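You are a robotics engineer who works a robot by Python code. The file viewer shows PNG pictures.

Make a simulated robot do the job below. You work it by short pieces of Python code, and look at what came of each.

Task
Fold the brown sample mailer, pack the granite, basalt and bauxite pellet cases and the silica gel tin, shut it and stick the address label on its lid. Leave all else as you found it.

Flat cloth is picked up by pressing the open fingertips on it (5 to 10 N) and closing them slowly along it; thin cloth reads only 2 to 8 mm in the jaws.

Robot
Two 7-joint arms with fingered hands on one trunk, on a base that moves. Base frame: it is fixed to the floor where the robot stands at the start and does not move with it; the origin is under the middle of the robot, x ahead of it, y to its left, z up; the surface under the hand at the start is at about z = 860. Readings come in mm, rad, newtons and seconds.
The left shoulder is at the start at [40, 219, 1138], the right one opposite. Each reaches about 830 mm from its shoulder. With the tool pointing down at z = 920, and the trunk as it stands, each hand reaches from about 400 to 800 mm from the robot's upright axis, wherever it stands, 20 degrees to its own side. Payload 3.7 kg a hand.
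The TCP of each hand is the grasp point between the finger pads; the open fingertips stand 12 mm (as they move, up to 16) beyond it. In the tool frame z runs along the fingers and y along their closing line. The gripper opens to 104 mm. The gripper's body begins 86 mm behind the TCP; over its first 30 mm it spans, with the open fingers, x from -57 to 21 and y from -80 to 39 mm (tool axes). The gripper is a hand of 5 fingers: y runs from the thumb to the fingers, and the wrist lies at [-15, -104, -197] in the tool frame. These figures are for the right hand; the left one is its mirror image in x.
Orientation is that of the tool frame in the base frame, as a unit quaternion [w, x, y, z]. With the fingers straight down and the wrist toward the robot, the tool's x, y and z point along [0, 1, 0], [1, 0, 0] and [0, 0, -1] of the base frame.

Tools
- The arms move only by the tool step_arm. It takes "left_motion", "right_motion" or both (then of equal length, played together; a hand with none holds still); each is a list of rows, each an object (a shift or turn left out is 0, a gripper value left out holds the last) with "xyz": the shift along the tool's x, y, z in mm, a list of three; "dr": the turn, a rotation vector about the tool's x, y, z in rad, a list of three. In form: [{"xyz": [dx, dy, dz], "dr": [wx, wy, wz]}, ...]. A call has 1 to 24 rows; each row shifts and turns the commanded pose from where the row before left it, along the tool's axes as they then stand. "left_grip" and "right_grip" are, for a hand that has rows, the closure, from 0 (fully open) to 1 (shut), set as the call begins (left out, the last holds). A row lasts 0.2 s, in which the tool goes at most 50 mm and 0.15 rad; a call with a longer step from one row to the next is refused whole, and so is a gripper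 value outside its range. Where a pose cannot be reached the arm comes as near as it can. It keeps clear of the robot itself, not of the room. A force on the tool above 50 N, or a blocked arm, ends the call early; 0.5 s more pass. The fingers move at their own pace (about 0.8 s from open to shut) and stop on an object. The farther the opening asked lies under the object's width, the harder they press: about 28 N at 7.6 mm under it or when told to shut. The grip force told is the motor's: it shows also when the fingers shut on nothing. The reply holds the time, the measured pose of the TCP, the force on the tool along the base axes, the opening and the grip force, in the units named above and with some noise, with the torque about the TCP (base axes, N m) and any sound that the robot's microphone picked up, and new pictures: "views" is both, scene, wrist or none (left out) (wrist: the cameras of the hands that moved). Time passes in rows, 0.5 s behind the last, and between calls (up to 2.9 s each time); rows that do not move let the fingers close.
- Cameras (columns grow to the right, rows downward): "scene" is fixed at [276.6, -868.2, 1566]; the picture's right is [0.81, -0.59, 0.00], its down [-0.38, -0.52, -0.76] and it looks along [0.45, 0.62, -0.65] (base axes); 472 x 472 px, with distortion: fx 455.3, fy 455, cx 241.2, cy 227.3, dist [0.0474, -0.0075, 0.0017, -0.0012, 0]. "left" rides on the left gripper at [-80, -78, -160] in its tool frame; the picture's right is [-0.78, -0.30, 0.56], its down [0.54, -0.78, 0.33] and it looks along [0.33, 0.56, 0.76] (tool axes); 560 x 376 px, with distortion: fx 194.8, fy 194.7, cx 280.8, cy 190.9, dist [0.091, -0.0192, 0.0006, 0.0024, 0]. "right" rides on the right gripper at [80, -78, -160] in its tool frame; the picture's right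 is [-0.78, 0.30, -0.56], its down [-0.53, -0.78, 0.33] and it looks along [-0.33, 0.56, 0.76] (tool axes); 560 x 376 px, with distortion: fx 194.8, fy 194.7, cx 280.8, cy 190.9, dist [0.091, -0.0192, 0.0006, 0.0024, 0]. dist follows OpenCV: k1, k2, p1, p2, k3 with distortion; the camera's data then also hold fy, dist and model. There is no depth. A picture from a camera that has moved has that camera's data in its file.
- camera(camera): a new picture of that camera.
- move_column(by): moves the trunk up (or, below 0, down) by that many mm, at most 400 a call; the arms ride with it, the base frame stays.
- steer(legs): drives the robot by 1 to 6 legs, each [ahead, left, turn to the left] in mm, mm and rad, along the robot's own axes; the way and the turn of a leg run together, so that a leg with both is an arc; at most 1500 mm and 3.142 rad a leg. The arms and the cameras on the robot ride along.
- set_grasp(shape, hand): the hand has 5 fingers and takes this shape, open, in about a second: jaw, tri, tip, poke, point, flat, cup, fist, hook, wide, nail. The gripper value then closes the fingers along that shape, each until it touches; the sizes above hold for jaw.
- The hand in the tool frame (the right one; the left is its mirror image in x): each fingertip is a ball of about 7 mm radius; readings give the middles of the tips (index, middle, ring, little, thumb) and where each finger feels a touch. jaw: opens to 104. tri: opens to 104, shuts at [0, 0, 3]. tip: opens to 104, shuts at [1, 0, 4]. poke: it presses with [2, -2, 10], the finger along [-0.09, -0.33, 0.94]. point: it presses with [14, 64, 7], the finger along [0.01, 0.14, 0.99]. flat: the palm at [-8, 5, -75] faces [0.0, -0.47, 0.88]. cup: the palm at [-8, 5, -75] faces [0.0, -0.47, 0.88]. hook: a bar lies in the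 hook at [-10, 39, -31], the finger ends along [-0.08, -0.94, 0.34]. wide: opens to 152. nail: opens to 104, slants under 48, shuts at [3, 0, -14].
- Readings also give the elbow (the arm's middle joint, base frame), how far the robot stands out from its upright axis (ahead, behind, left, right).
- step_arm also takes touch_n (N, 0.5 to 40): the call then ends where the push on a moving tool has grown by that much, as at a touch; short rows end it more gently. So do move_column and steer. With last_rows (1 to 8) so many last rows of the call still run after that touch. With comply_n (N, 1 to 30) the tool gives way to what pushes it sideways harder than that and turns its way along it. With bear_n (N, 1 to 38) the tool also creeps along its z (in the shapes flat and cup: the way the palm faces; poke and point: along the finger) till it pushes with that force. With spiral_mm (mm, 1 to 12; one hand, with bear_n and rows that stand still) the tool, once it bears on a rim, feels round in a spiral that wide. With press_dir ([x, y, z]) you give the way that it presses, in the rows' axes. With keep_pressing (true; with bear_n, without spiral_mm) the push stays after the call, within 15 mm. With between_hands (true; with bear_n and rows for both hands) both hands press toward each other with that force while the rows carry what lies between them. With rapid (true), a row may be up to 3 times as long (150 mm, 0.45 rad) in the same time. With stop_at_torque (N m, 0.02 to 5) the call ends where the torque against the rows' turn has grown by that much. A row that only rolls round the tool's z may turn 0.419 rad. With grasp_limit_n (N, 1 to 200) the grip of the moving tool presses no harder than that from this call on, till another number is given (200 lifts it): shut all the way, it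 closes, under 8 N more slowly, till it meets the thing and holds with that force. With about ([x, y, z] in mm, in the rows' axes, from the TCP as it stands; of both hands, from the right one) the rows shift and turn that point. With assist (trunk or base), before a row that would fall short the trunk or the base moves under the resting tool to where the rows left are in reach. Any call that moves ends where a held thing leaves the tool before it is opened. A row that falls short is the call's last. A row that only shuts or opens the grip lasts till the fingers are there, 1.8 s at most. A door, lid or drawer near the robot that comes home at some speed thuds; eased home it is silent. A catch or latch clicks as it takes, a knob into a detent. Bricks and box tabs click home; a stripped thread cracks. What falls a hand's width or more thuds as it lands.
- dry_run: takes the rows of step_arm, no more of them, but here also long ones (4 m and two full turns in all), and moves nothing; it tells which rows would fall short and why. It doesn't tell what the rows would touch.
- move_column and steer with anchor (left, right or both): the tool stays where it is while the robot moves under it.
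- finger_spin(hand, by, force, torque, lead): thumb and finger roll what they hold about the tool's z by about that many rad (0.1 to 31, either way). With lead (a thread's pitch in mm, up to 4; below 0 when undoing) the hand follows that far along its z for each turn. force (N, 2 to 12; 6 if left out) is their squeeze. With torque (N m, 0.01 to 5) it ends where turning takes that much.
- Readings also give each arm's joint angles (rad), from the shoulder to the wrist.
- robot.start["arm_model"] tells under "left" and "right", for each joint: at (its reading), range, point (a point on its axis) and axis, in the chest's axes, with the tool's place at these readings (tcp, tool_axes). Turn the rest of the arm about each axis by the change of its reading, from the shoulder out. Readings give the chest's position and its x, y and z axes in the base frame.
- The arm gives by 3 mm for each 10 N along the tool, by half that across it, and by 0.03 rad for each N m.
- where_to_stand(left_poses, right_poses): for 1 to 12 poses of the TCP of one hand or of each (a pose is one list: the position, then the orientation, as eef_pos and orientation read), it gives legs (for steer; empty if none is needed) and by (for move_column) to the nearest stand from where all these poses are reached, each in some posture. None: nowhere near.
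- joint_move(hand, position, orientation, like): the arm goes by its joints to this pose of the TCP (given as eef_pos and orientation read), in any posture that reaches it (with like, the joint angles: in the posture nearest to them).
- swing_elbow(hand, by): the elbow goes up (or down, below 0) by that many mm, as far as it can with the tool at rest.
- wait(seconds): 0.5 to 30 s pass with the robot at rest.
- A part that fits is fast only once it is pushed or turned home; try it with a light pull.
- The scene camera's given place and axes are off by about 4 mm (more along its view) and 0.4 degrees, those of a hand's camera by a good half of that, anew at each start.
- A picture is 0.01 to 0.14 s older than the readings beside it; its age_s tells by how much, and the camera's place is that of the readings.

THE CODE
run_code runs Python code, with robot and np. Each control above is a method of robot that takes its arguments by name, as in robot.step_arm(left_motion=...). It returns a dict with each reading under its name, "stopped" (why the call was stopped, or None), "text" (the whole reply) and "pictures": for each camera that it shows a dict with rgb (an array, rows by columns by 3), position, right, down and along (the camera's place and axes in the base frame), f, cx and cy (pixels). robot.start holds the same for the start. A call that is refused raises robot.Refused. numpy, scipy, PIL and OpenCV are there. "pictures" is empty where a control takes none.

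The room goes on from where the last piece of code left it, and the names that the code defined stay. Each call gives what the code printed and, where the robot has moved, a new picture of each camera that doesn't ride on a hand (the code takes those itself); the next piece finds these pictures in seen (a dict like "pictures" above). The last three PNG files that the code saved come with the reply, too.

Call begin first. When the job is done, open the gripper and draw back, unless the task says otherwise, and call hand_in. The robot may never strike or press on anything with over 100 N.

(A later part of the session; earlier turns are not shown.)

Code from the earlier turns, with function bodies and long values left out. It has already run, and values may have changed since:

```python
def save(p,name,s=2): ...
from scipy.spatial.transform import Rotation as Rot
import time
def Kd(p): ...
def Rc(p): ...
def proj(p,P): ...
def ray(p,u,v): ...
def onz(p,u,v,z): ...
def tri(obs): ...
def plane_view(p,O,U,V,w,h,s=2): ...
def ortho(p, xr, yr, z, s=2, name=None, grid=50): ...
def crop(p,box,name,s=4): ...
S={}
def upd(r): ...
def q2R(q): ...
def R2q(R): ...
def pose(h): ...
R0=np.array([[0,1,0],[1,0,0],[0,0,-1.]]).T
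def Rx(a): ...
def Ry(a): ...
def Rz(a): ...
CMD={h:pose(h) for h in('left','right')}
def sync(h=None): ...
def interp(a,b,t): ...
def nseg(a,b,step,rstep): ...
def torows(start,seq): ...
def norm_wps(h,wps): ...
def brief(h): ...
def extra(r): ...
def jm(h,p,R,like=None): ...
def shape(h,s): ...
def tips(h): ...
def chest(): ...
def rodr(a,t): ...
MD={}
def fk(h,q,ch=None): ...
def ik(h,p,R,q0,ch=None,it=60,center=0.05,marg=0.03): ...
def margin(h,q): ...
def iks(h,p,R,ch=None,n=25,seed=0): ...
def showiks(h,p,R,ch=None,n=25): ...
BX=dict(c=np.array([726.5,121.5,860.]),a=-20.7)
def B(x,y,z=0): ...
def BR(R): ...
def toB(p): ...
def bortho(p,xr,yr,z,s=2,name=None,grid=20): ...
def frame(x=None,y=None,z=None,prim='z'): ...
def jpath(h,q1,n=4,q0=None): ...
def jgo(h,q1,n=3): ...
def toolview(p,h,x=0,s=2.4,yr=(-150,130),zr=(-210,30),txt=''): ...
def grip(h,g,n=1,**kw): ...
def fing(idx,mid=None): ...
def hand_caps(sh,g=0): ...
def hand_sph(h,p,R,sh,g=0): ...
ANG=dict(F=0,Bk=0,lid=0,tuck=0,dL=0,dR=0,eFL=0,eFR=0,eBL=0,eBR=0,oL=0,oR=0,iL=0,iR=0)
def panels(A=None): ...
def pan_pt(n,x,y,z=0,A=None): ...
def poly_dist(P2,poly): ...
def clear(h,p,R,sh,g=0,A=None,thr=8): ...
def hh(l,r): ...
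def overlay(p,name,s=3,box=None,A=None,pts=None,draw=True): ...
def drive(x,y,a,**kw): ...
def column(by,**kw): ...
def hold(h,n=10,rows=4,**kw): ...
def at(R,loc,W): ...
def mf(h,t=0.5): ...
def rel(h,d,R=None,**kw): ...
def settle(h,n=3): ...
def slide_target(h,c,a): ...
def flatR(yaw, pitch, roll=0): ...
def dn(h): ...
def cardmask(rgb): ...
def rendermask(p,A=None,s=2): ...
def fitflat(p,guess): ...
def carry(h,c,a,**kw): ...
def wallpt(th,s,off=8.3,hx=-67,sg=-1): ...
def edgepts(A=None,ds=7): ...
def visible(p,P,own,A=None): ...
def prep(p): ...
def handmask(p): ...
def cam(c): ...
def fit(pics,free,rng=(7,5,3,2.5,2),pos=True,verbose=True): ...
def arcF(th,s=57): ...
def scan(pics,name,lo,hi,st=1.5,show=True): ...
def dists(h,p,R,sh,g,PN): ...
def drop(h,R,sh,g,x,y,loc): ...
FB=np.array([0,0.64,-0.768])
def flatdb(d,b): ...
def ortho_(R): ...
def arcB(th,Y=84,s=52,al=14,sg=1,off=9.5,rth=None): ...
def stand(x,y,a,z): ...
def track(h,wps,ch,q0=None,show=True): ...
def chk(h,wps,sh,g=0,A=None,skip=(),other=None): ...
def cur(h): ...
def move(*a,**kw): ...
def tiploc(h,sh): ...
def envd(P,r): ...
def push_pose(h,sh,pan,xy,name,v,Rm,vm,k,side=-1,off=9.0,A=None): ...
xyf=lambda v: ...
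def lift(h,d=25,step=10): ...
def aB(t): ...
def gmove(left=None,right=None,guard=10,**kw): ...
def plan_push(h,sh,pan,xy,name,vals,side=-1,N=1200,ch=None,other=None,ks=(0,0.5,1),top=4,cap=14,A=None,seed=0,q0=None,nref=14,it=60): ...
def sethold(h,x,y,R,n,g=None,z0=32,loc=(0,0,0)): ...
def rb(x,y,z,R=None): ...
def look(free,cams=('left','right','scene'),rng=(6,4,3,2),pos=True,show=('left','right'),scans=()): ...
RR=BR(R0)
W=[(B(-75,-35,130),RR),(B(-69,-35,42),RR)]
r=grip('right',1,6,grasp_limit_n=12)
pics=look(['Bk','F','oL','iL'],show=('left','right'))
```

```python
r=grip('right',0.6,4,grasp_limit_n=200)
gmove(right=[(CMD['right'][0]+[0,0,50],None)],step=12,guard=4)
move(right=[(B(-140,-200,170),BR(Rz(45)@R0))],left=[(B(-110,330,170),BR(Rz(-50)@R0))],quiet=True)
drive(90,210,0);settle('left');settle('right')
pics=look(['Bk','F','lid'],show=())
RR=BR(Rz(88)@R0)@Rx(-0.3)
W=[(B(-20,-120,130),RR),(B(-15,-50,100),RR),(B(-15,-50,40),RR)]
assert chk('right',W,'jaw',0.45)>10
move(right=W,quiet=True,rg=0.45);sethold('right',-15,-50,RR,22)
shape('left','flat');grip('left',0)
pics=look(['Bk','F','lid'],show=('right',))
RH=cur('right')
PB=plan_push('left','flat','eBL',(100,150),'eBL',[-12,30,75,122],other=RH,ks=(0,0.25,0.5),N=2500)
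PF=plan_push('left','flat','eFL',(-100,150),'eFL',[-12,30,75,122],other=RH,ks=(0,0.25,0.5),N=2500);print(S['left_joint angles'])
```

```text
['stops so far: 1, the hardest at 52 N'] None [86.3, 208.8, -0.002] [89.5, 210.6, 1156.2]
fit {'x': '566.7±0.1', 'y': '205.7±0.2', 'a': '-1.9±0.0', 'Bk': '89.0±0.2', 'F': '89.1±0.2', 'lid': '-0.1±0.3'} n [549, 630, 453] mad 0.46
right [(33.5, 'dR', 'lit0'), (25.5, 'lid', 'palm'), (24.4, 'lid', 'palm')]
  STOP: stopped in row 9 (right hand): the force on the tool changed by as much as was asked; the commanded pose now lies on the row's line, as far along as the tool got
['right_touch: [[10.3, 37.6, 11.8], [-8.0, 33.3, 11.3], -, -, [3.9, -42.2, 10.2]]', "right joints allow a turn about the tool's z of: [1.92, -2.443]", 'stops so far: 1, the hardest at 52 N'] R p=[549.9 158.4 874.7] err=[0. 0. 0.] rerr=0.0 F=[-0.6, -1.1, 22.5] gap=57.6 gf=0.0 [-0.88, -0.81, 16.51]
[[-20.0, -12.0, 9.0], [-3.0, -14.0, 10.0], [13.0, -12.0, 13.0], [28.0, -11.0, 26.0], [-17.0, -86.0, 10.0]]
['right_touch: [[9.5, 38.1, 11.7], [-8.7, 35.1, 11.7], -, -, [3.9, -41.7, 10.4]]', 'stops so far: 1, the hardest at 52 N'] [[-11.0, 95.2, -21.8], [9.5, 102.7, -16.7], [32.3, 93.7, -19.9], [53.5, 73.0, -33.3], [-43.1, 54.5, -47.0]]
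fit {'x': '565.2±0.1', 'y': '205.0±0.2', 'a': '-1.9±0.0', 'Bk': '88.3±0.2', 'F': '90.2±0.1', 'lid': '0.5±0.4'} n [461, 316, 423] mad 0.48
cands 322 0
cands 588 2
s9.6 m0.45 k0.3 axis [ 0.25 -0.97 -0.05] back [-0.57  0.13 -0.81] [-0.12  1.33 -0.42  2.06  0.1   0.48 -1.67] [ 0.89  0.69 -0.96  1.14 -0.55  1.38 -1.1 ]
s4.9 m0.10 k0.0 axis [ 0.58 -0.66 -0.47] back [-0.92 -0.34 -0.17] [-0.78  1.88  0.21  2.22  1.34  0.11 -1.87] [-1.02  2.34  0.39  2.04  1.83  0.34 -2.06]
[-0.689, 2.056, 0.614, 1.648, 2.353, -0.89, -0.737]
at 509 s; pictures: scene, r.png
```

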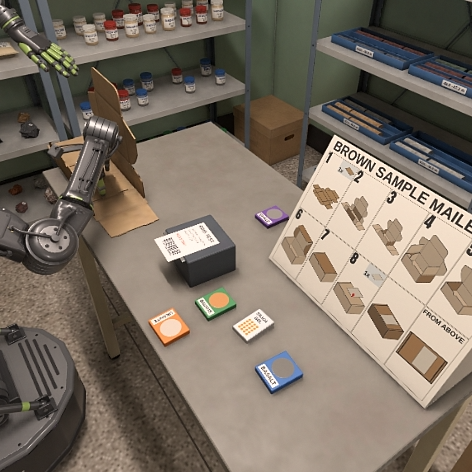

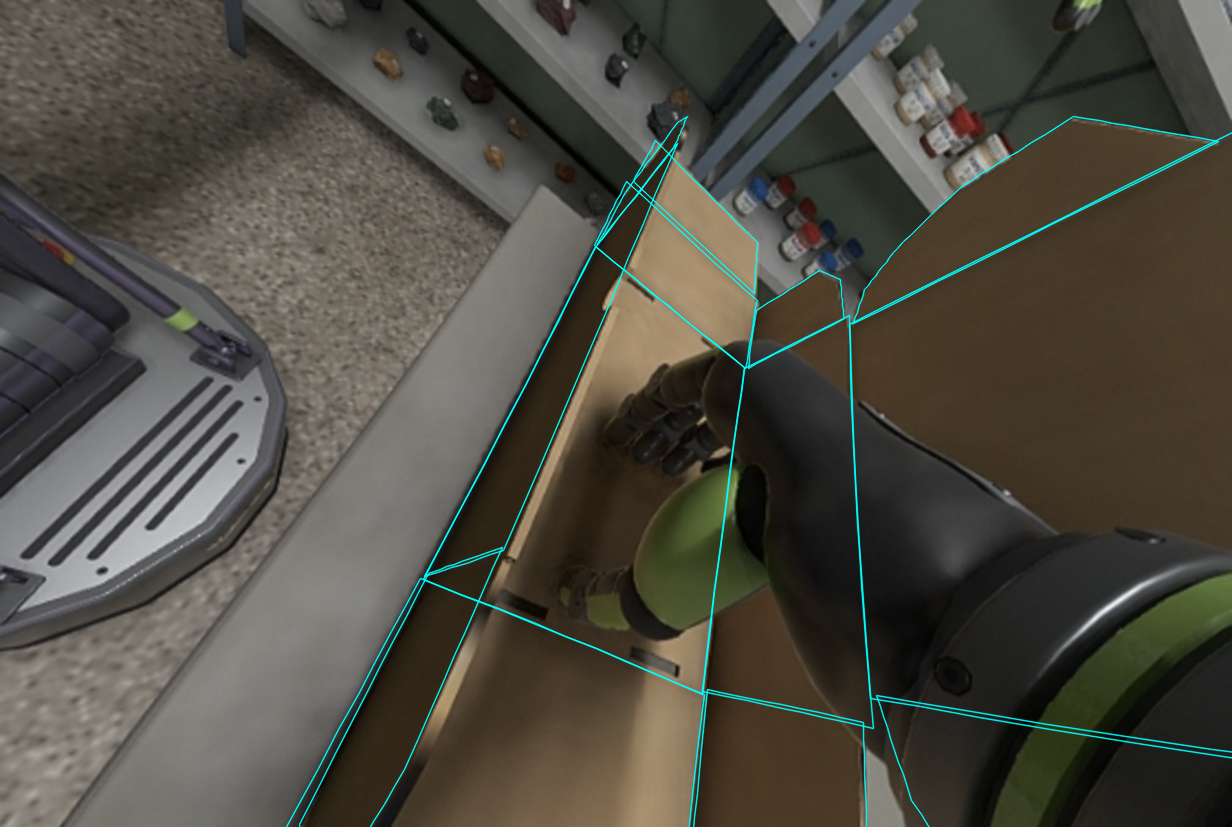

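```python
ANG.update(Bk=88.8,F=89.3,lid=0,eFL=0,eFR=0,eBL=0,eBR=0,oL=0,iL=-4)
SEEDS=[np.array([1.0,0.6,-1.1,1.4,1.3,-1.1,-0.3]),np.array([0.8,0.9,-1.2,1.5,-0.2,0.8,0.5])]
def ikpath(h,W,chh=None,seeds=None):
    best=(-9,None)
    for q in (seeds if seeds is not None else SEEDS):
        m=9;qs=[]
        for w in W:
            q,ep,er=ik(h,*w,q,chh,it=40);qs.append(q);m=min(m,margin(h,q).min() if ep<2 and er<0.02 else -1)
            if m<0:break
        if m>best[0]:best=(m,qs)
    return best
def plan_push(h,sh,pan,xy,name,vals,side=-1,N=1200,ch=None,other=None,ks=(0,0.5,1),top=3,cap=14,A=None,seed=0,nref=12,it=50,seeds=None,pre=None):
    vm=(vals[0]+vals[-1])/2;rs=np.random.RandomState(seed);PNs=[panels({**(A or {}),name:v}) for v in vals];Tm=panels({**(A or {}),name:vm})[pan][0]
    Q=Rz(BX['a']);loc=tiploc(h,sh);chh=ch or chest();shp=fk(h,MD[h]['at'],chh)[2][1]
    OS=hand_sph('left' if h=='right' else 'right',*other) if other else None
    rvs=[Rot.from_matrix(PN[pan][0][1]@Tm[1].T).as_rotvec() for PN in PNs]
    Ws=[B(*(PN[pan][0][0]+PN[pan][0][1]@np.array([*(xy(v) if callable(xy) else xy),side*9.]))) for PN,v in zip(PNs,vals)]
    wl=np.array([15 if h=='left' else -15,-104,-197.])
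    def score(Rm,k,lim):
        sc=cap;L=[]
        for rv,W in zip(rvs,Ws):
            R=Q@Rot.from_rotvec(rv*k).as_matrix()@Rm;p=W-R@loc;wr=p+R@wl;dd=np.linalg.norm(wr-shp)
            sc=min(sc,(590-dd)/2,(dd-280)/2)
            if sc<lim:return sc
            P,r,nm=hand_sph(h,p,R,sh,0);t,dsp=envd(P,r);sc=min(sc,t.min()-3,dsp.min());L.append((p,R,P,r))
            if sc<lim:return sc
        for PN,W,(p,R,P,r) in zip(PNs,Ws,L):
            d,_,_,_=dists(h,p,R,sh,0,PN);dist=np.linalg.norm(P-W,axis=1)
            for n,x in d.items():
                if n==pan:x=np.where(dist<5,99,x+np.maximum(0,(cap+2)*(1-dist/70)))
                else:x=x+np.maximum(0,6*(1-dist/50))
                sc=min(sc,x.min())
            if OS is not None:sc=min(sc,(np.linalg.norm(P[::2,None]-OS[0][None,::2],axis=2)-r[::2,None]-OS[1][None,::2]).min()-8)
            if sc<lim:return sc
        return sc
    c0=[]
    for Rm in Rot.random(N,random_state=seed).as_matrix():
        if pre and not pre(Rm):continue
        k=ks[rs.randint(len(ks))];s=score(Rm,k,-8)
        if s>-8:c0.append((s,Rm,k))
    c0.sort(key=lambda c:-c[0])
    ikm=lambda Rm,k:ikpath(h,[push_pose(h,sh,pan,xy,name,v,Rm,vm,k,side,A=A) for v in vals],chh,seeds)
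    out=[];n=0
    for s,Rm,k in c0[:80]:
        m,qs=ikm(Rm,k)
        if m<0.15:continue
        out.append((s+min(m,0.6)*14,s,m,Rm,k,qs))
        for i in range(it):
            if s>=cap:break
            R2=Rot.from_rotvec(rs.randn(3)*0.14*(1-i/it*0.7)).as_matrix()@Rm;k2=float(np.clip(k+rs.randn()*0.08,min(ks),max(ks)));s2=score(R2,k2,s)
            if s2>s:s,Rm,k=s2,R2,k2
        m,qs=ikm(Rm,k)
        if m>0.1 and s+min(m,0.6)*14>out[-1][0]:out[-1]=(s+min(m,0.6)*14,s,m,Rm,k,qs)
        n+=1
        if n>=nref:break
    out.sort(key=lambda c:-c[0]);print('cands',len(c0),len(out))
    for o in out[:top]:print('s%.1f m%.2f k%.1f'%(o[1],o[2],o[4]),'axis',(o[3]@np.array([0,.6,.8])).round(2),'back',(o[3]@FB).round(2),o[5][0],o[5][-1])
    return [(lambda v,o=o,**kw:push_pose(h,sh,pan,kw.pop('xy',xy),name,v,o[3],vm,o[4],side,A=A,**kw),o[5]) for o in out[:top]]
t=time.time()
PB=plan_push('left','point','eBL',(102,150),'eBL',[-10,30,75,122],other=RH,ks=(0,0.25,0.5),N=2500)
PF=plan_push('left','point','eFL',(-102,150),'eFL',[-10,30,75,122],other=RH,ks=(0,0.25,0.5),N=2500);print(time.time()-t)
```

```text
cands 121 12
s14.0 m0.44 k0.2 axis [ 0.12 -0.62 -0.77] back [0.93 0.32 0.18] [ 1.15  0.59 -0.95  0.99  1.76 -1.57  0.16] [ 0.91  0.87 -0.98  1.94  1.35 -1.1   1.33]
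s14.0 m0.42 k0.2 axis [ 0.05 -0.54 -0.84] back [0.87 0.49 0.01] [ 1.18  0.61 -0.98  1.11  1.69 -1.59  0.62] [ 1.06  0.81 -1.07  1.84  1.48 -1.24  1.53]
s14.0 m0.42 k0.1 axis [ 0.01 -0.49 -0.87] back [0.97 0.09 0.23] [ 1.22  0.58 -1.03  1.06  1.65 -1.59  0.2 ] [ 1.13  0.76 -1.1   1.71  1.56 -1.33  0.92]
cands 285 12
s14.0 m0.75 k0.0 axis [ 0.07 -0.85 -0.52] back [-0.76 -0.17  0.62] [ 1.14  1.17 -1.39  1.76 -0.76  0.93  0.85] [ 1.12  0.88 -1.27  1.57 -0.92  0.95  1.01]
s14.0 m0.77 k0.0 axis [ 0.2  -0.93 -0.3 ] back [-0.62 -0.14  0.77] [ 0.86  1.22 -1.26  1.74 -0.43  0.83  0.72] [ 0.9   0.94 -1.18  1.59 -0.65  0.79  0.94]
s14.0 m0.77 k0.0 axis [ 0.12 -0.98 -0.18] back [-0.95  0.17 -0.27] [ 0.58  1.18 -0.92  1.74 -0.44  0.98 -0.49] [ 0.75  0.91 -0.98  1.6  -0.63  0.92 -0.31]
27.42125940322876
at 509 s; pictures: none, as the robot has not moved
```

```python
def off(w,d): return (w[0]+Rz(BX['a'])@np.array(d,float),w[1])
def armclear(h,q,sh,g=0):
    a,A,pts,_=fk(h,q);d,Pb,r,nm=dists(h,a,A,sh,g,panels());P=hand_sph(h,a,A,sh,g)[0];t,dsp=envd(P,r);m=min(min(v.min() for v in d.values()),t.min(),dsp.min())
    F=np.vstack([pts[3]+np.linspace(0,1,8)[:,None]*(pts[5]-pts[3])]);Fb=toB(F);rr=np.full(len(F),50.)
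    for n,(T,poly) in panels().items():
        L=(Fb-T[0])@T[1];m=min(m,(np.hypot(poly_dist(L[:,:2],poly),L[:,2])-rr).min())
    t,dsp=envd(F,rr);return min(m,t.min(),dsp.min())
def goposture(h,w,qref,sh,minc=40):
    q,ep,er=ik(h,*w,qref);assert ep<3,'ik'
    q0=np.array(S[h+'_joint angles']);c=[round(armclear(h,q0+(q-q0)*t,sh)) for t in np.linspace(0,1,11)];print('joint path clearance',c,q)
    assert min(c)>minc
    jm(h,*w,like=q);settle(h,2)
shape('left','point')
f,qs=PF[1]
goposture('left',off(f(-10),[0,110,110]),qs[0],'point')
W=[off(f(-10),[-12,50,0]),f(-10)]
c=chk('left',W,'point');r=move(left=W+[f(t) for t in(30,75,122)],dry=True)
assert c>3 and 'every row' in r['text']
move(left=W[:1],step=25,quiet=True);gmove(left=W[1:],guard=3)
for a,b in((0,30),(30,60),(60,90),(90,118)):
    gmove(left=[f(t) for t in np.linspace(a,b,5)],guard=6);print(b,mf('left',0.5))
    if b==60:
        ANG['eFL']=50;pics=look(['F','eFL'],scans=[('F',85,105),('eFL',30,70)],pos=False,show=('right',))
ANG['F']=89
pics=[cam(c) for c in('left','right')];scan(pics,'eFL',95,130);overlay(pics[0],'l1.png',2.2)
gmove(left=[f(t) for t in (105,90,75,62)],guard=6);print(mf('left'))
pics=look(['F','eFL'],scans=[('eFL',60,105)],rng=(3,2),show=('left',))
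```

```text
['right_touch: [-, [-7.9, 36.1, 12.8], -, -, [4.3, -40.8, 11.9]]', 'stops so far: 1, the hardest at 52 N'] [[-13.9, 64.6, -0.6], [10.6, -8.1, -53.7], [25.6, -9.6, -59.2], [36.8, -9.8, -62.1], [-18.0, 33.5, -27.3]]
joint path clearance [117, 201, 283, 326, 326, 319, 305, 261, 194, 156, 123] [ 0.99  1.41 -1.1   1.6  -0.38  1.21  0.87]
['right_touch: [-, [-7.6, 34.5, 11.7], -, -, [4.1, -38.0, 11.7]]', 'stops so far: 1, the hardest at 52 N'] L p=[523.1 516.4 992.4] err=[0. 0. 0.] rerr=0.0 F=[0.1, 0.0, 0.2] gap=0.0 gf=0.0 [0.949, 1.408, -1.066, 1.602, -0.384, 1.21, 0.857]
left [(37.8, 'eFL', 'idx2'), (9.0, 'eFL', 'idx2')]
every row is in reach
left fingertips at the last pose, as now bent (base frame): [[548.0, 287.0, 898.0], [565.0, 376.0, 925.0], [576.0, 380.0, 935.0], [583.0, 382.0, 946.0], [544.0, 329.0, 902.0]]
30 (array([-1.88,  0.08, -0.55]), [[-10.3, 64.1, 3.7], None, None, None, None])
60 (array([-0.99,  1.1 , -0.11]), [[-9.9, 69.6, 4.8], None, None, None, None])
scan F [(92.5, 39.3)]
scan eFL [(61.5, 7.2), (37.5, 3.2)]
fit {'F': '92.2±0.1', 'eFL': '61.4±0.6'} n [249, 328, 441] mad 0.50
90 (array([-0.33,  0.82, -0.31]), [[-9.7, 68.5, 5.1], None, None, None, None])
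118 (array([0.64, 0.56, 0.45]), [[-19.0, 68.5, 5.4], None, None, None, None])
scan eFL [(116.0, 5.7)]
(array([-0.22,  0.08,  0.33]), None)
scan eFL [(82.5, 6.8)]
fit {'x': '565.7±0.1', 'y': '204.1±0.1', 'a': '-2.1±0.0', 'F': '88.4±0.1', 'eFL': '82.5±0.9'} n [266, 323, 436] mad 0.45
at 531 s; pictures: scene, r.png, l1.png, l.png
```

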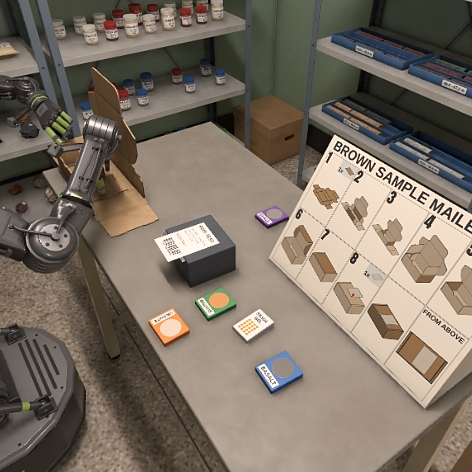

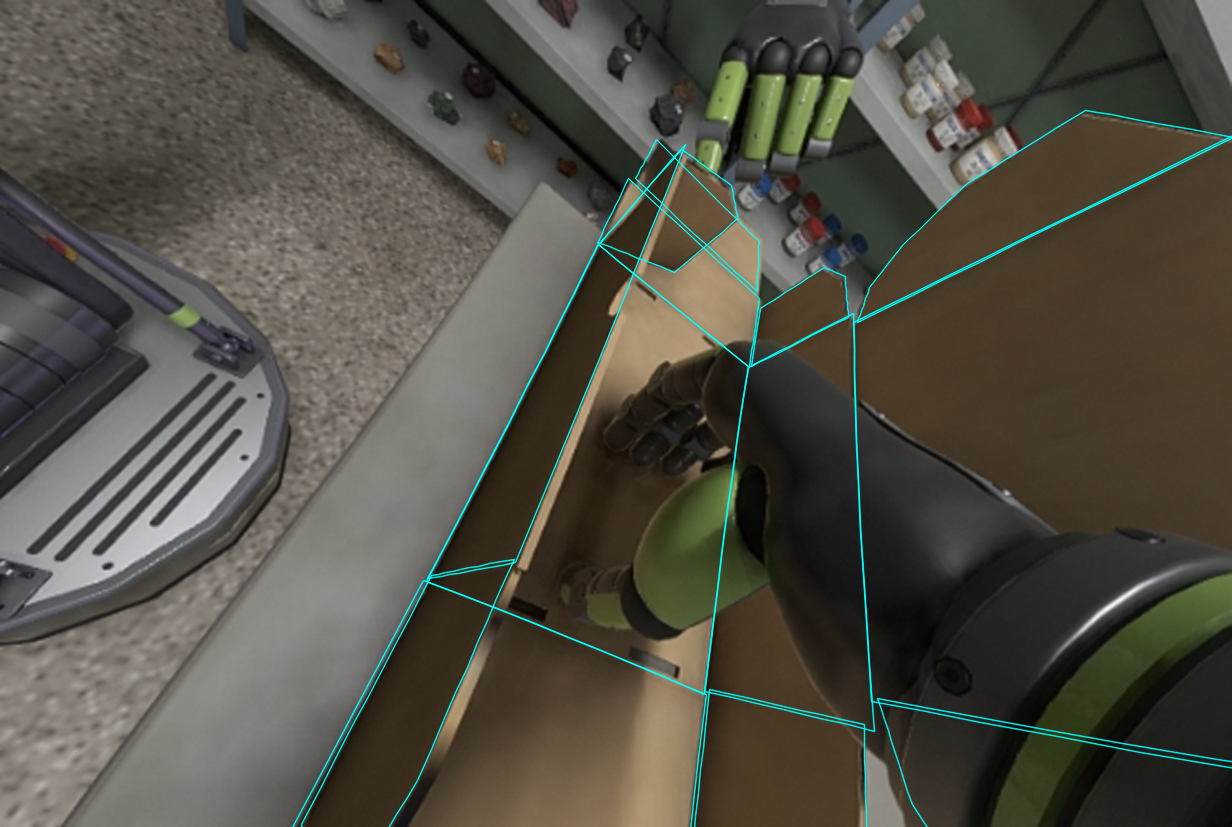

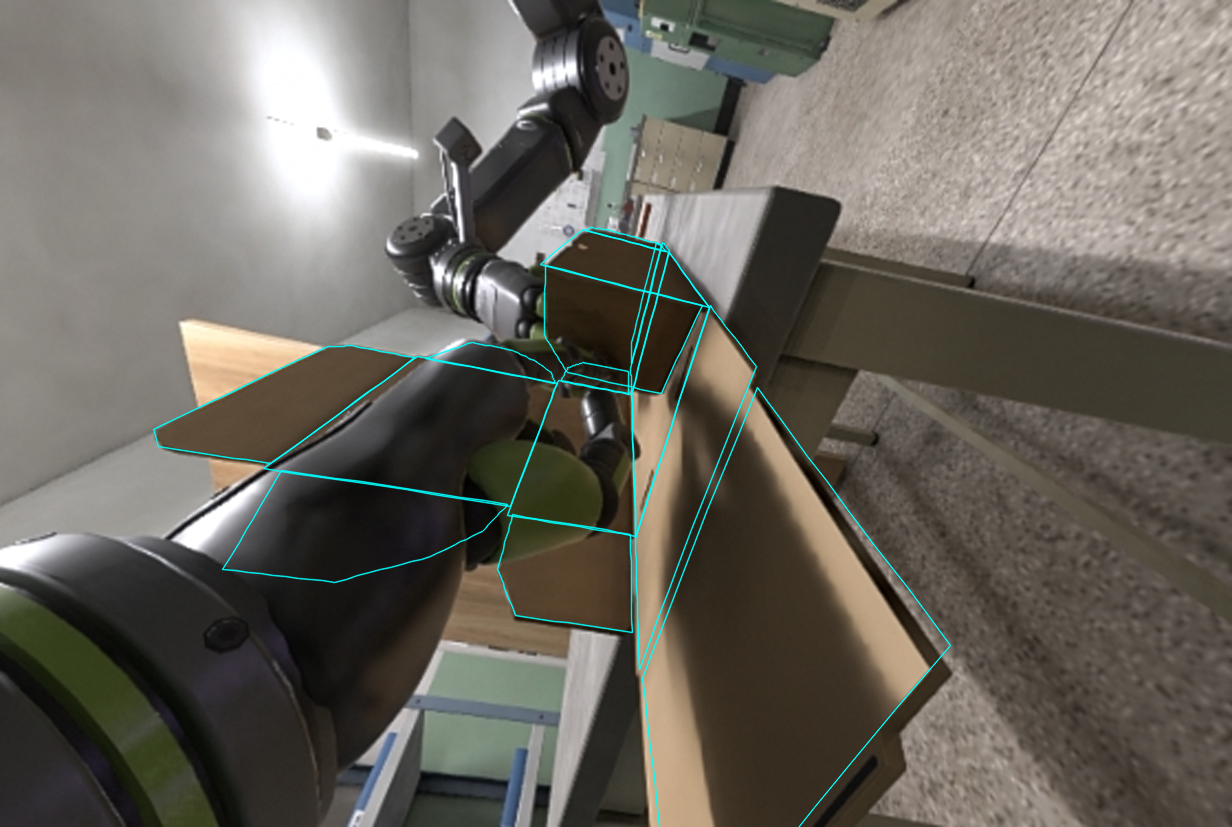

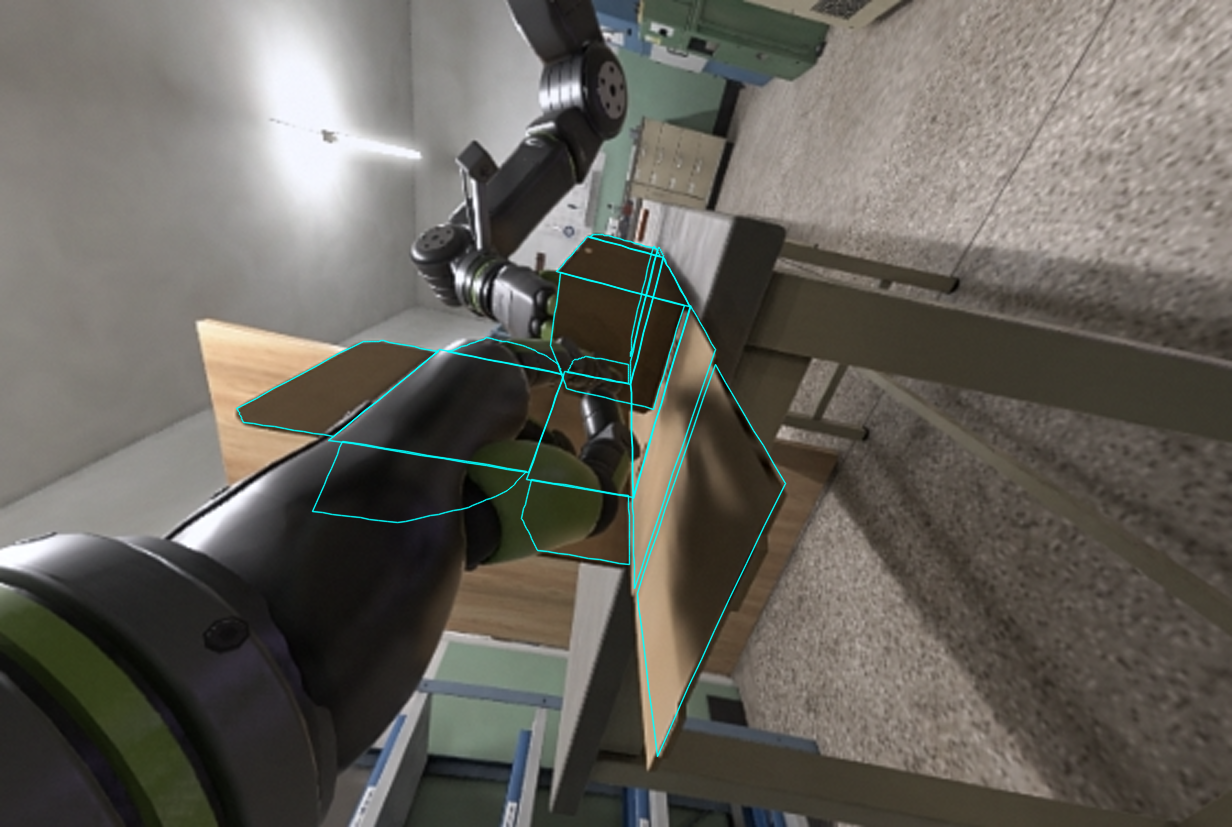

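```python
W=[off(CMD['left'],[0,75,10])];assert chk('left',W,'point')>5;move(left=W,step=20,quiet=True)
PB=plan_push('left','point','eBL',(102,150),'eBL',[-10,30,75,122],other=RH,ks=(0,0.25,0.5),N=4000,seeds=[np.array(S['left_joint angles'])])
f,qs=PB[0]
W=[off(f(-10),[-10,75,20]),off(f(-10),[8,45,0]),f(-10)]
c=chk('left',W,'point');r=move(left=W+[f(t) for t in(30,75,122)],dry=True)
```

```text
left [(24.8, 'iL', 'th1')]
cands 165 12
s10.1 m0.60 k0.0 axis [ 0.08 -0.81 -0.57] back [ 0.62 -0.2   0.76] [ 1.31  0.68 -1.55  0.88 -0.64  1.22  2.18] [ 1.3   0.83 -1.59  1.4  -0.74  0.91  2.4 ]
s9.7 m0.64 k0.0 axis [ 0.1  -0.82 -0.57] back [ 0.57 -0.21  0.8 ] [ 1.3   0.69 -1.54  0.91 -0.64  1.19  2.13] [ 1.29  0.84 -1.58  1.42 -0.75  0.88  2.36]
s9.4 m0.82 k0.0 axis [ 0.13 -0.85 -0.51] back [ 0.44 -0.18  0.88] [ 1.25  0.7  -1.48  0.89 -0.6   1.18  1.94] [ 1.2   0.85 -1.49  1.41 -0.71  0.87  2.15]
left [(41.5, 'iL', 'idx2'), (31.4, 'eBL', 'idx2'), (9.0, 'eBL', 'idx2')]
every row is in reach
left fingertips at the last pose, as now bent (base frame): [[590.0, 286.0, 897.0], [591.0, 376.0, 922.0], [602.0, 386.0, 918.0], [613.0, 393.0, 916.0], [580.0, 322.0, 916.0]]
at 532 s; pictures: scene
```

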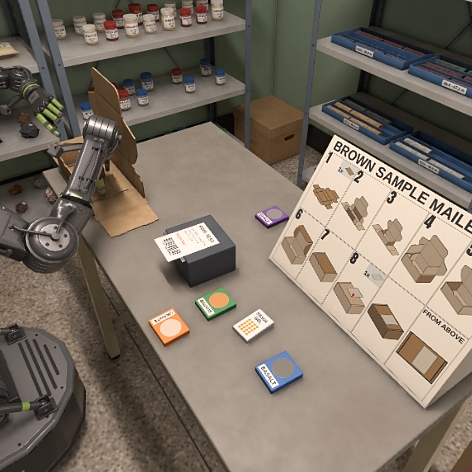

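```python
def fold(h,f,name,steps,back,guard=6,scanr=None,free=(),show=('left','right')):
    a=steps[0]
    for b in steps[1:]:
        gmove(**{h:[f(t) for t in np.linspace(a,b,5)]},guard=guard);print(b,mf(h,0.5));a=b
    pics=[cam(c) for c in('left','right','scene')];scan(pics,name,b-25,b+12)
    gmove(**{h:[f(t) for t in np.linspace(b,back,5)]},guard=guard);print('back',mf(h))
    return look([name,*free],scans=[(name,*scanr)],rng=(3,2),show=show)
move(left=W[:2],step=25,quiet=True);settle('left',2);gmove(left=[f(-10)],guard=3)
pics=fold('left',f,'eBL',[0,30,60,90,118],62,scanr=(60,105),free=['Bk','F','eFL'])
```

```text
30 (array([ 1.34,  0.04, -0.39]), [[-17.6, 61.5, 3.5], None, None, None, None])
60 (array([ 1.27,  1.21, -0.72]), [[-20.1, 69.0, 5.1], None, None, None, None])
90 (array([-0.26,  0.81,  0.11]), [[-18.3, 67.7, 5.3], None, None, None, None])
118 (array([-0.35,  0.91,  0.4 ]), [[-11.5, 69.5, 5.1], None, None, None, None])
scan eBL [(115.5, 3.5)]
back (array([-0.26,  0.15, -0.29]), None)
scan eBL [(81.0, 6.8)]
fit {'x': '566.0±0.1', 'y': '204.7±0.1', 'a': '-2.0±0.0', 'eBL': '81.1±0.7', 'Bk': '88.8±0.1', 'F': '88.1±0.1', 'eFL': '80.0±0.9'} n [369, 305, 433] mad 0.49
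at 551 s; pictures: scene, l.png, r.png
```

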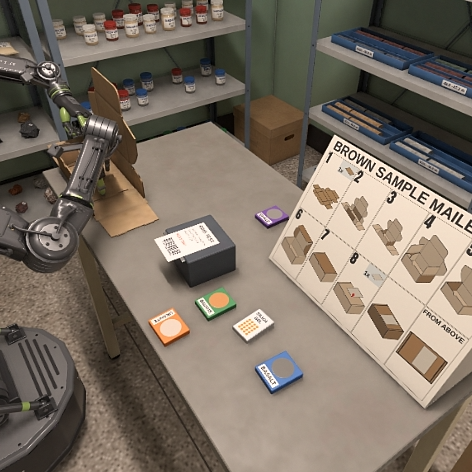

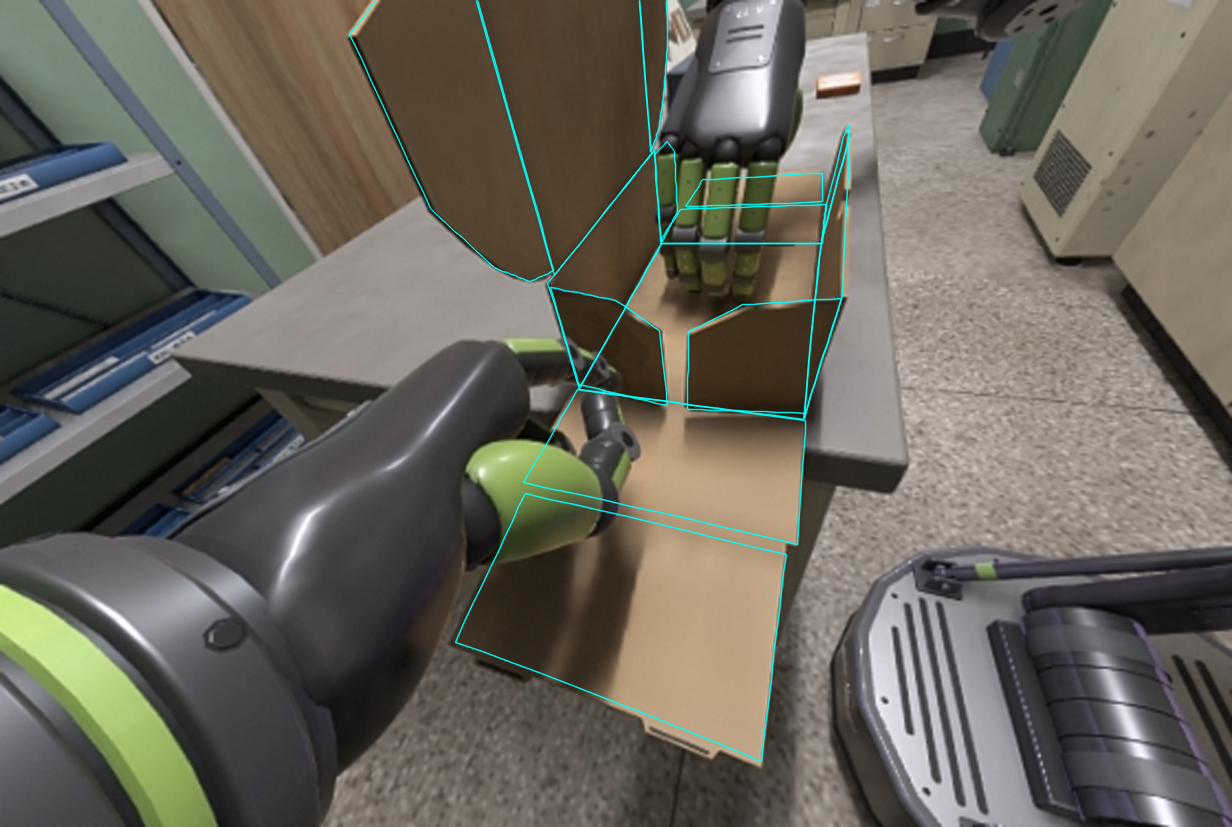

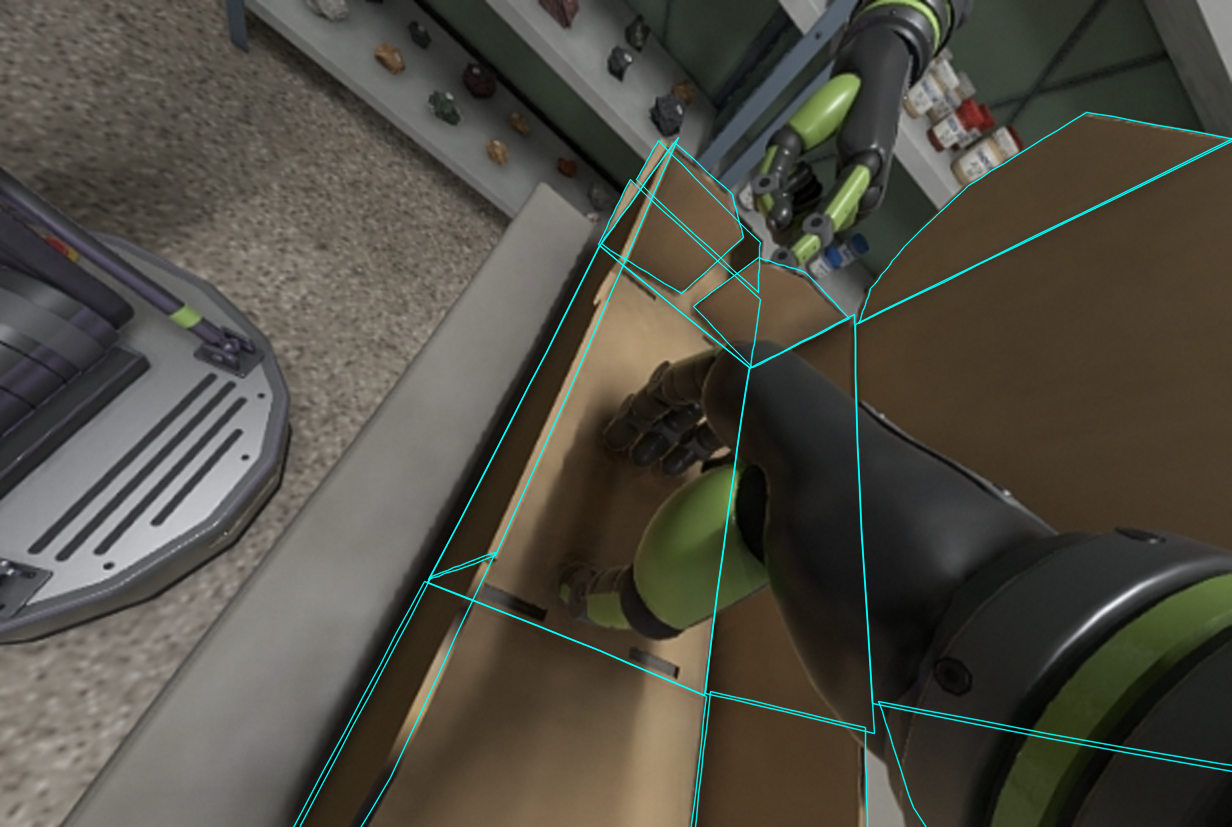

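```python
ANG.update(eFL=81,eBL=81)
W=[off(CMD['left'],[-10,70,30]),off(CMD['left'],[-60,130,140])];assert chk('left',W,'point')>5;move(left=W,step=25,quiet=True)
lift('right',30)
W=[(B(-20,-60,110),None),(B(-30,-300,150),BR(Rz(70)@R0))];assert chk('right',W,'jaw',0.45)>10;move(right=W,quiet=True)
shape('left','jaw');shape('right','point')
RL=BR(Rz(-88)@R0)@Rx(-0.3)
print(S['left_joint angles'],S['right_joint angles'])
m,qs=ikpath('left',[(B(-20,260,170),RL),(B(-15,25,120),RL),(B(-15,25,13),RL)],seeds=[np.array(S['left_joint angles'])]);print(m,qs)
m,qs=ikpath('left',[(B(-20,260,170),RL),(B(-15,25,120),RL),(B(-15,25,13),RL)],seeds=SEEDS[:1]);print(m,qs)
```

```text
left [(25.3, 'eBL', 'idx2'), (68.1, 'iL', 'idx2')]
  !! off right [ -0.3  -2.1 -13.3]
right [(25.2, 'lid', 'palm'), (31.1, 'lid', 'palm')]
['stops so far: 1, the hardest at 52 N'] [[-6.0, 58.9, 3.2], [11.2, 55.8, 4.1], [27.0, 49.5, 2.3], [43.0, 48.8, -15.3], [-1.3, -57.3, 3.0]]
['stops so far: 1, the hardest at 52 N'] [[13.9, 66.2, -1.6], [-8.7, -7.3, -52.1], [-24.9, -11.1, -56.2], [-36.9, -10.0, -60.7], [18.4, 32.1, -26.7]]
[1.52, 1.229, -1.484, 1.393, -0.649, 1.41, 2.384] [0.829, 1.061, -0.391, 1.758, 1.73, -1.604, -0.651]
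0.4647396190308526 [array([ 1.64,  1.02, -1.44,  1.52, -0.98,  1.43,  2.09]), array([ 1.63,  0.56, -1.58,  1.62, -1.17,  1.03,  2.54]), array([ 1.43,  0.54, -1.65,  1.58, -1.29,  0.88,  2.45])]
0.3739455177572797 [array([ 1.29,  0.94, -0.92,  1.52,  1.94, -1.63, -0.95]), array([ 1.31,  0.49, -1.13,  1.62,  1.67, -1.33, -0.52]), array([ 1.11,  0.5 , -1.18,  1.58,  1.54, -1.18, -0.64])]
at 562 s; pictures: scene
```

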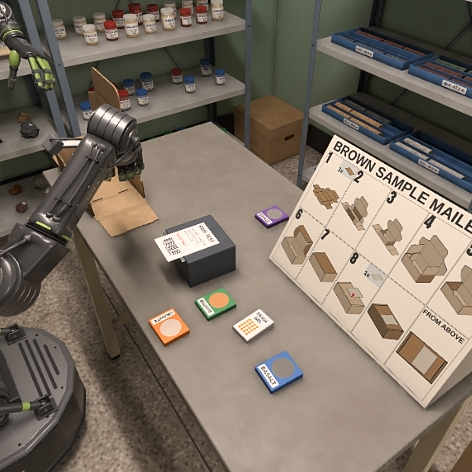

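```python
W=[(B(-25,220,170),RL),(B(-15,25,120),RL),(B(-15,25,40),RL)]
c=chk('left',W,'jaw',0.45);r=move(left=W,dry=True);assert c>10 and 'every row' in r['text']
move(left=W,quiet=True,lg=0.45);settle('left',2);sethold('left',-15,25,RL,22)
pics=look(['Bk','F','eFL','eBL'],show=())
LH=cur('left')
PF=plan_push('right','point','eFR',(-105,-150),'eFR',[-10,30,75,122],other=LH,ks=(0,0.25,0.5),N=3000)
PB=plan_push('right','point','eBR',(105,-150),'eBR',[-10,30,75,122],other=LH,ks=(0,0.25,0.5),N=3000);print(S['right_joint angles'])
```

```text
left [(53.5, 'dL', 'lit2'), (26.5, 'tuck', 'palm'), (24.9, 'lid', 'palm')]
every row is in reach
left fingertips at the last pose, as now bent (base frame): [[546.0, 172.0, 899.0], [563.0, 172.0, 898.0], [579.0, 171.0, 901.0], [595.0, 174.0, 921.0], [552.0, 290.0, 900.0]]
  STOP: stopped in row 10 (left hand): the force on the tool changed by as much as was asked; the commanded pose now lies on the row's line, as far along as the tool got
['left_touch: [-, [8.8, 35.2, 12.2], -, -, [-4.1, -42.3, 12.1]]', "left joints allow a turn about the tool's z of: [5.76, -0.175]", 'stops so far: 1, the hardest at 52 N'] L p=[549.9 231.9 874.8] err=[0. 0. 0.] rerr=0.0 F=[-2.5, -0.8, 21.5] gap=58.1 gf=0.1 [-1.31, 0.07, 16.92]
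[[-22.0, -10.0, 9.0], [-4.0, -8.0, 9.0], [11.0, -9.0, 14.0], [27.0, -10.0, 26.0], [-18.0, 63.0, 10.0]]
fit {'x': '566.8±0.1', 'y': '207.3±0.1', 'a': '-1.8±0.0', 'Bk': '89.0±0.1', 'F': '85.6±0.1', 'eFL': '82.5±0.2', 'eBL': '81.5±0.2'} n [321, 488, 217] mad 0.47
cands 250 12
s14.0 m0.52 k0.0 axis [ 0.03  0.66 -0.75] back [-0.98 -0.1   0.17] [ 0.93  1.08 -0.94  2.    1.8  -1.18 -2.32] [ 1.01  0.76 -0.93  1.75  1.66 -1.28 -2.25]
s13.6 m0.54 k0.0 axis [-0.02  0.65 -0.76] back [-0.94 -0.33  0.05] [ 1.3   1.12 -1.39  1.98 -1.18  1.06  0.5 ] [ 1.31  0.82 -1.34  1.72 -1.25  1.12  0.57]
s14.0 m0.49 k0.0 axis [ 0.04  0.72 -0.7 ] back [-0.95 -0.31 -0.04] [ 1.2   1.2  -1.33  2.02 -1.14  0.95  0.39] [ 1.22  0.9  -1.27  1.79 -1.25  1.01  0.51]
cands 120 12
s14.0 m0.57 k0.1 axis [ 0.08  0.58 -0.81] back [ 0.95 -0.18  0.25] [ 1.07  0.74 -0.92  1.29  1.69 -1.43  0.37] [ 0.97  0.85 -0.98  1.8   1.53 -1.22  0.92]
s14.0 m0.53 k0.2 axis [ 0.11  0.58 -0.81] back [0.74 0.3  0.61] [ 1.14  0.66 -0.96  1.08  1.72 -1.47 -0.47] [ 0.97  0.86 -0.99  1.81  1.46 -1.16  0.36]
s14.0 m0.52 k0.0 axis [ 0.02  0.54 -0.84] back [ 0.95 -0.28  0.11] [ 1.1   0.73 -0.95  1.29  1.67 -1.49  0.63] [ 1.05  0.81 -1.03  1.72  1.6  -1.31  1.04]
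[0.827, 1.065, -0.396, 1.758, 1.728, -1.597, -0.653]
at 572 s; pictures: scene
```

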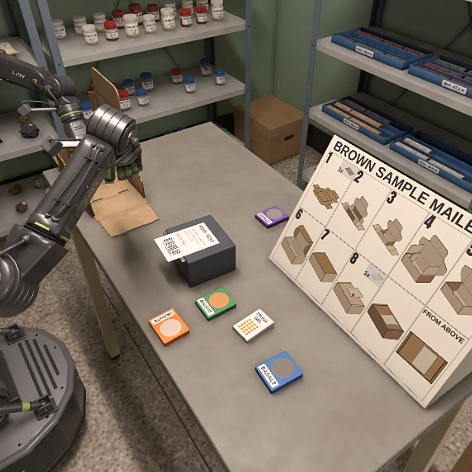

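```python
ANG.update(F=88)
def run_checked(h,W,sh,more=(),g=0,minc=3,nfree=None,**kw):
    c=chk(h,W,sh,g,other=cur('left' if h=='right' else 'right'));r=move(**{h:list(W)+list(more)},dry=True)
    assert c>minc and 'every row' in r['text']
    nfree=len(W)-1 if nfree is None else nfree
    if nfree:move(**{h:W[:nfree]},step=25,quiet=True,**kw);settle(h,2)
    if W[nfree:]:gmove(**{h:W[nfree:]},guard=3)
f,qs=PB[0]
run_checked('right',[off(f(-10),[-10,-70,70]),off(f(-10),[8,-40,10]),f(-10)],'point',[f(t) for t in(30,75,122)])
pics=fold('right',f,'eBR',[0,30,60,90,118],62,scanr=(60,105),free=['Bk'],show=('left',))
f,qs=PF[0]
run_checked('right',[off(CMD['right'],[-10,-60,30]),off(CMD['right'],[-60,-90,100]),off(f(-10),[-10,-50,90]),off(f(-10),[-10,-30,10]),f(-10)],'point',[f(t) for t in(30,75,122)])
pics=fold('right',f,'eFR',[0,30,60,90,118],62,scanr=(60,105),free=['Bk','F','eBR'])
```

```text
right [(55.6, 'dR', 'idx2'), (27.6, 'eBR', 'idx2'), (9.0, 'eBR', 'idx2')]
every row is in reach
right fingertips at the last pose, as now bent (base frame): [[586.0, 127.0, 900.0], [549.0, 62.0, 956.0], [548.0, 45.0, 952.0], [550.0, 33.0, 947.0], [571.0, 108.0, 935.0]]
30 (array([ 1.5 , -0.14, -0.24]), [[15.4, 58.7, 4.2], None, None, None, None])
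60 (array([ 0.73, -0.81,  0.08]), [[17.4, 64.1, 4.2], None, None, None, None])
90 (array([-0.14, -0.95, -0.08]), [[19.1, 67.2, 6.2], None, None, None, None])
118 (array([-0.25, -1.49, -0.01]), [[18.6, 68.4, 5.1], None, None, None, None])
scan eBR [(118.5, 2.7), (127.5, 1.5)]
back (array([-0.1 ,  0.1 , -0.39]), None)
scan eBR [(78.0, 6.6), (100.5, 2.0)]
fit {'x': '567.3±0.1', 'y': '207.1±0.1', 'a': '-1.9±0.0', 'eBR': '79.5±0.7', 'Bk': '89.2±0.1'} n [307, 365, 299] mad 0.55
right [(24.3, 'eBR', 'idx2'), (68.9, 'iR', 'idx2'), (75.4, 'eFR', 'idx2'), (22.9, 'eFR', 'idx2'), (9.0, 'eFR', 'idx2')]
every row is in reach
right fingertips at the last pose, as now bent (base frame): [[544.0, 127.0, 904.0], [562.0, 86.0, 984.0], [561.0, 94.0, 1000.0], [559.0, 101.0, 1010.0], [551.0, 97.0, 931.0]]
30 (array([-1.08, -0.59,  0.61]), [[11.6, 60.0, 4.0], None, None, None, None])
60 (array([-0.26, -1.11,  0.06]), [[9.4, 64.2, 5.1], None, None, None, None])
90 (array([ 0.1 , -0.51,  0.24]), [[10.1, 67.4, 5.9], None, None, None, None])
118 (array([ 0.04, -0.92,  0.05]), [[11.3, 66.5, 5.8], None, None, None, None])
scan eFR [(115.5, 6.1)]
back (array([0.32, 0.19, 0.25]), None)
scan eFR [(78.0, 7.8), (99.0, 4.2)]
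fit {'x': '567.5±0.1', 'y': '206.8±0.1', 'a': '-1.7±0.0', 'eFR': '81.5±0.9', 'Bk': '88.7±0.1', 'F': '87.3±0.2', 'eBR': '80.8±1.0'} n [321, 195, 294] mad 0.48
at 614 s; pictures: scene, l.png, r.png
```

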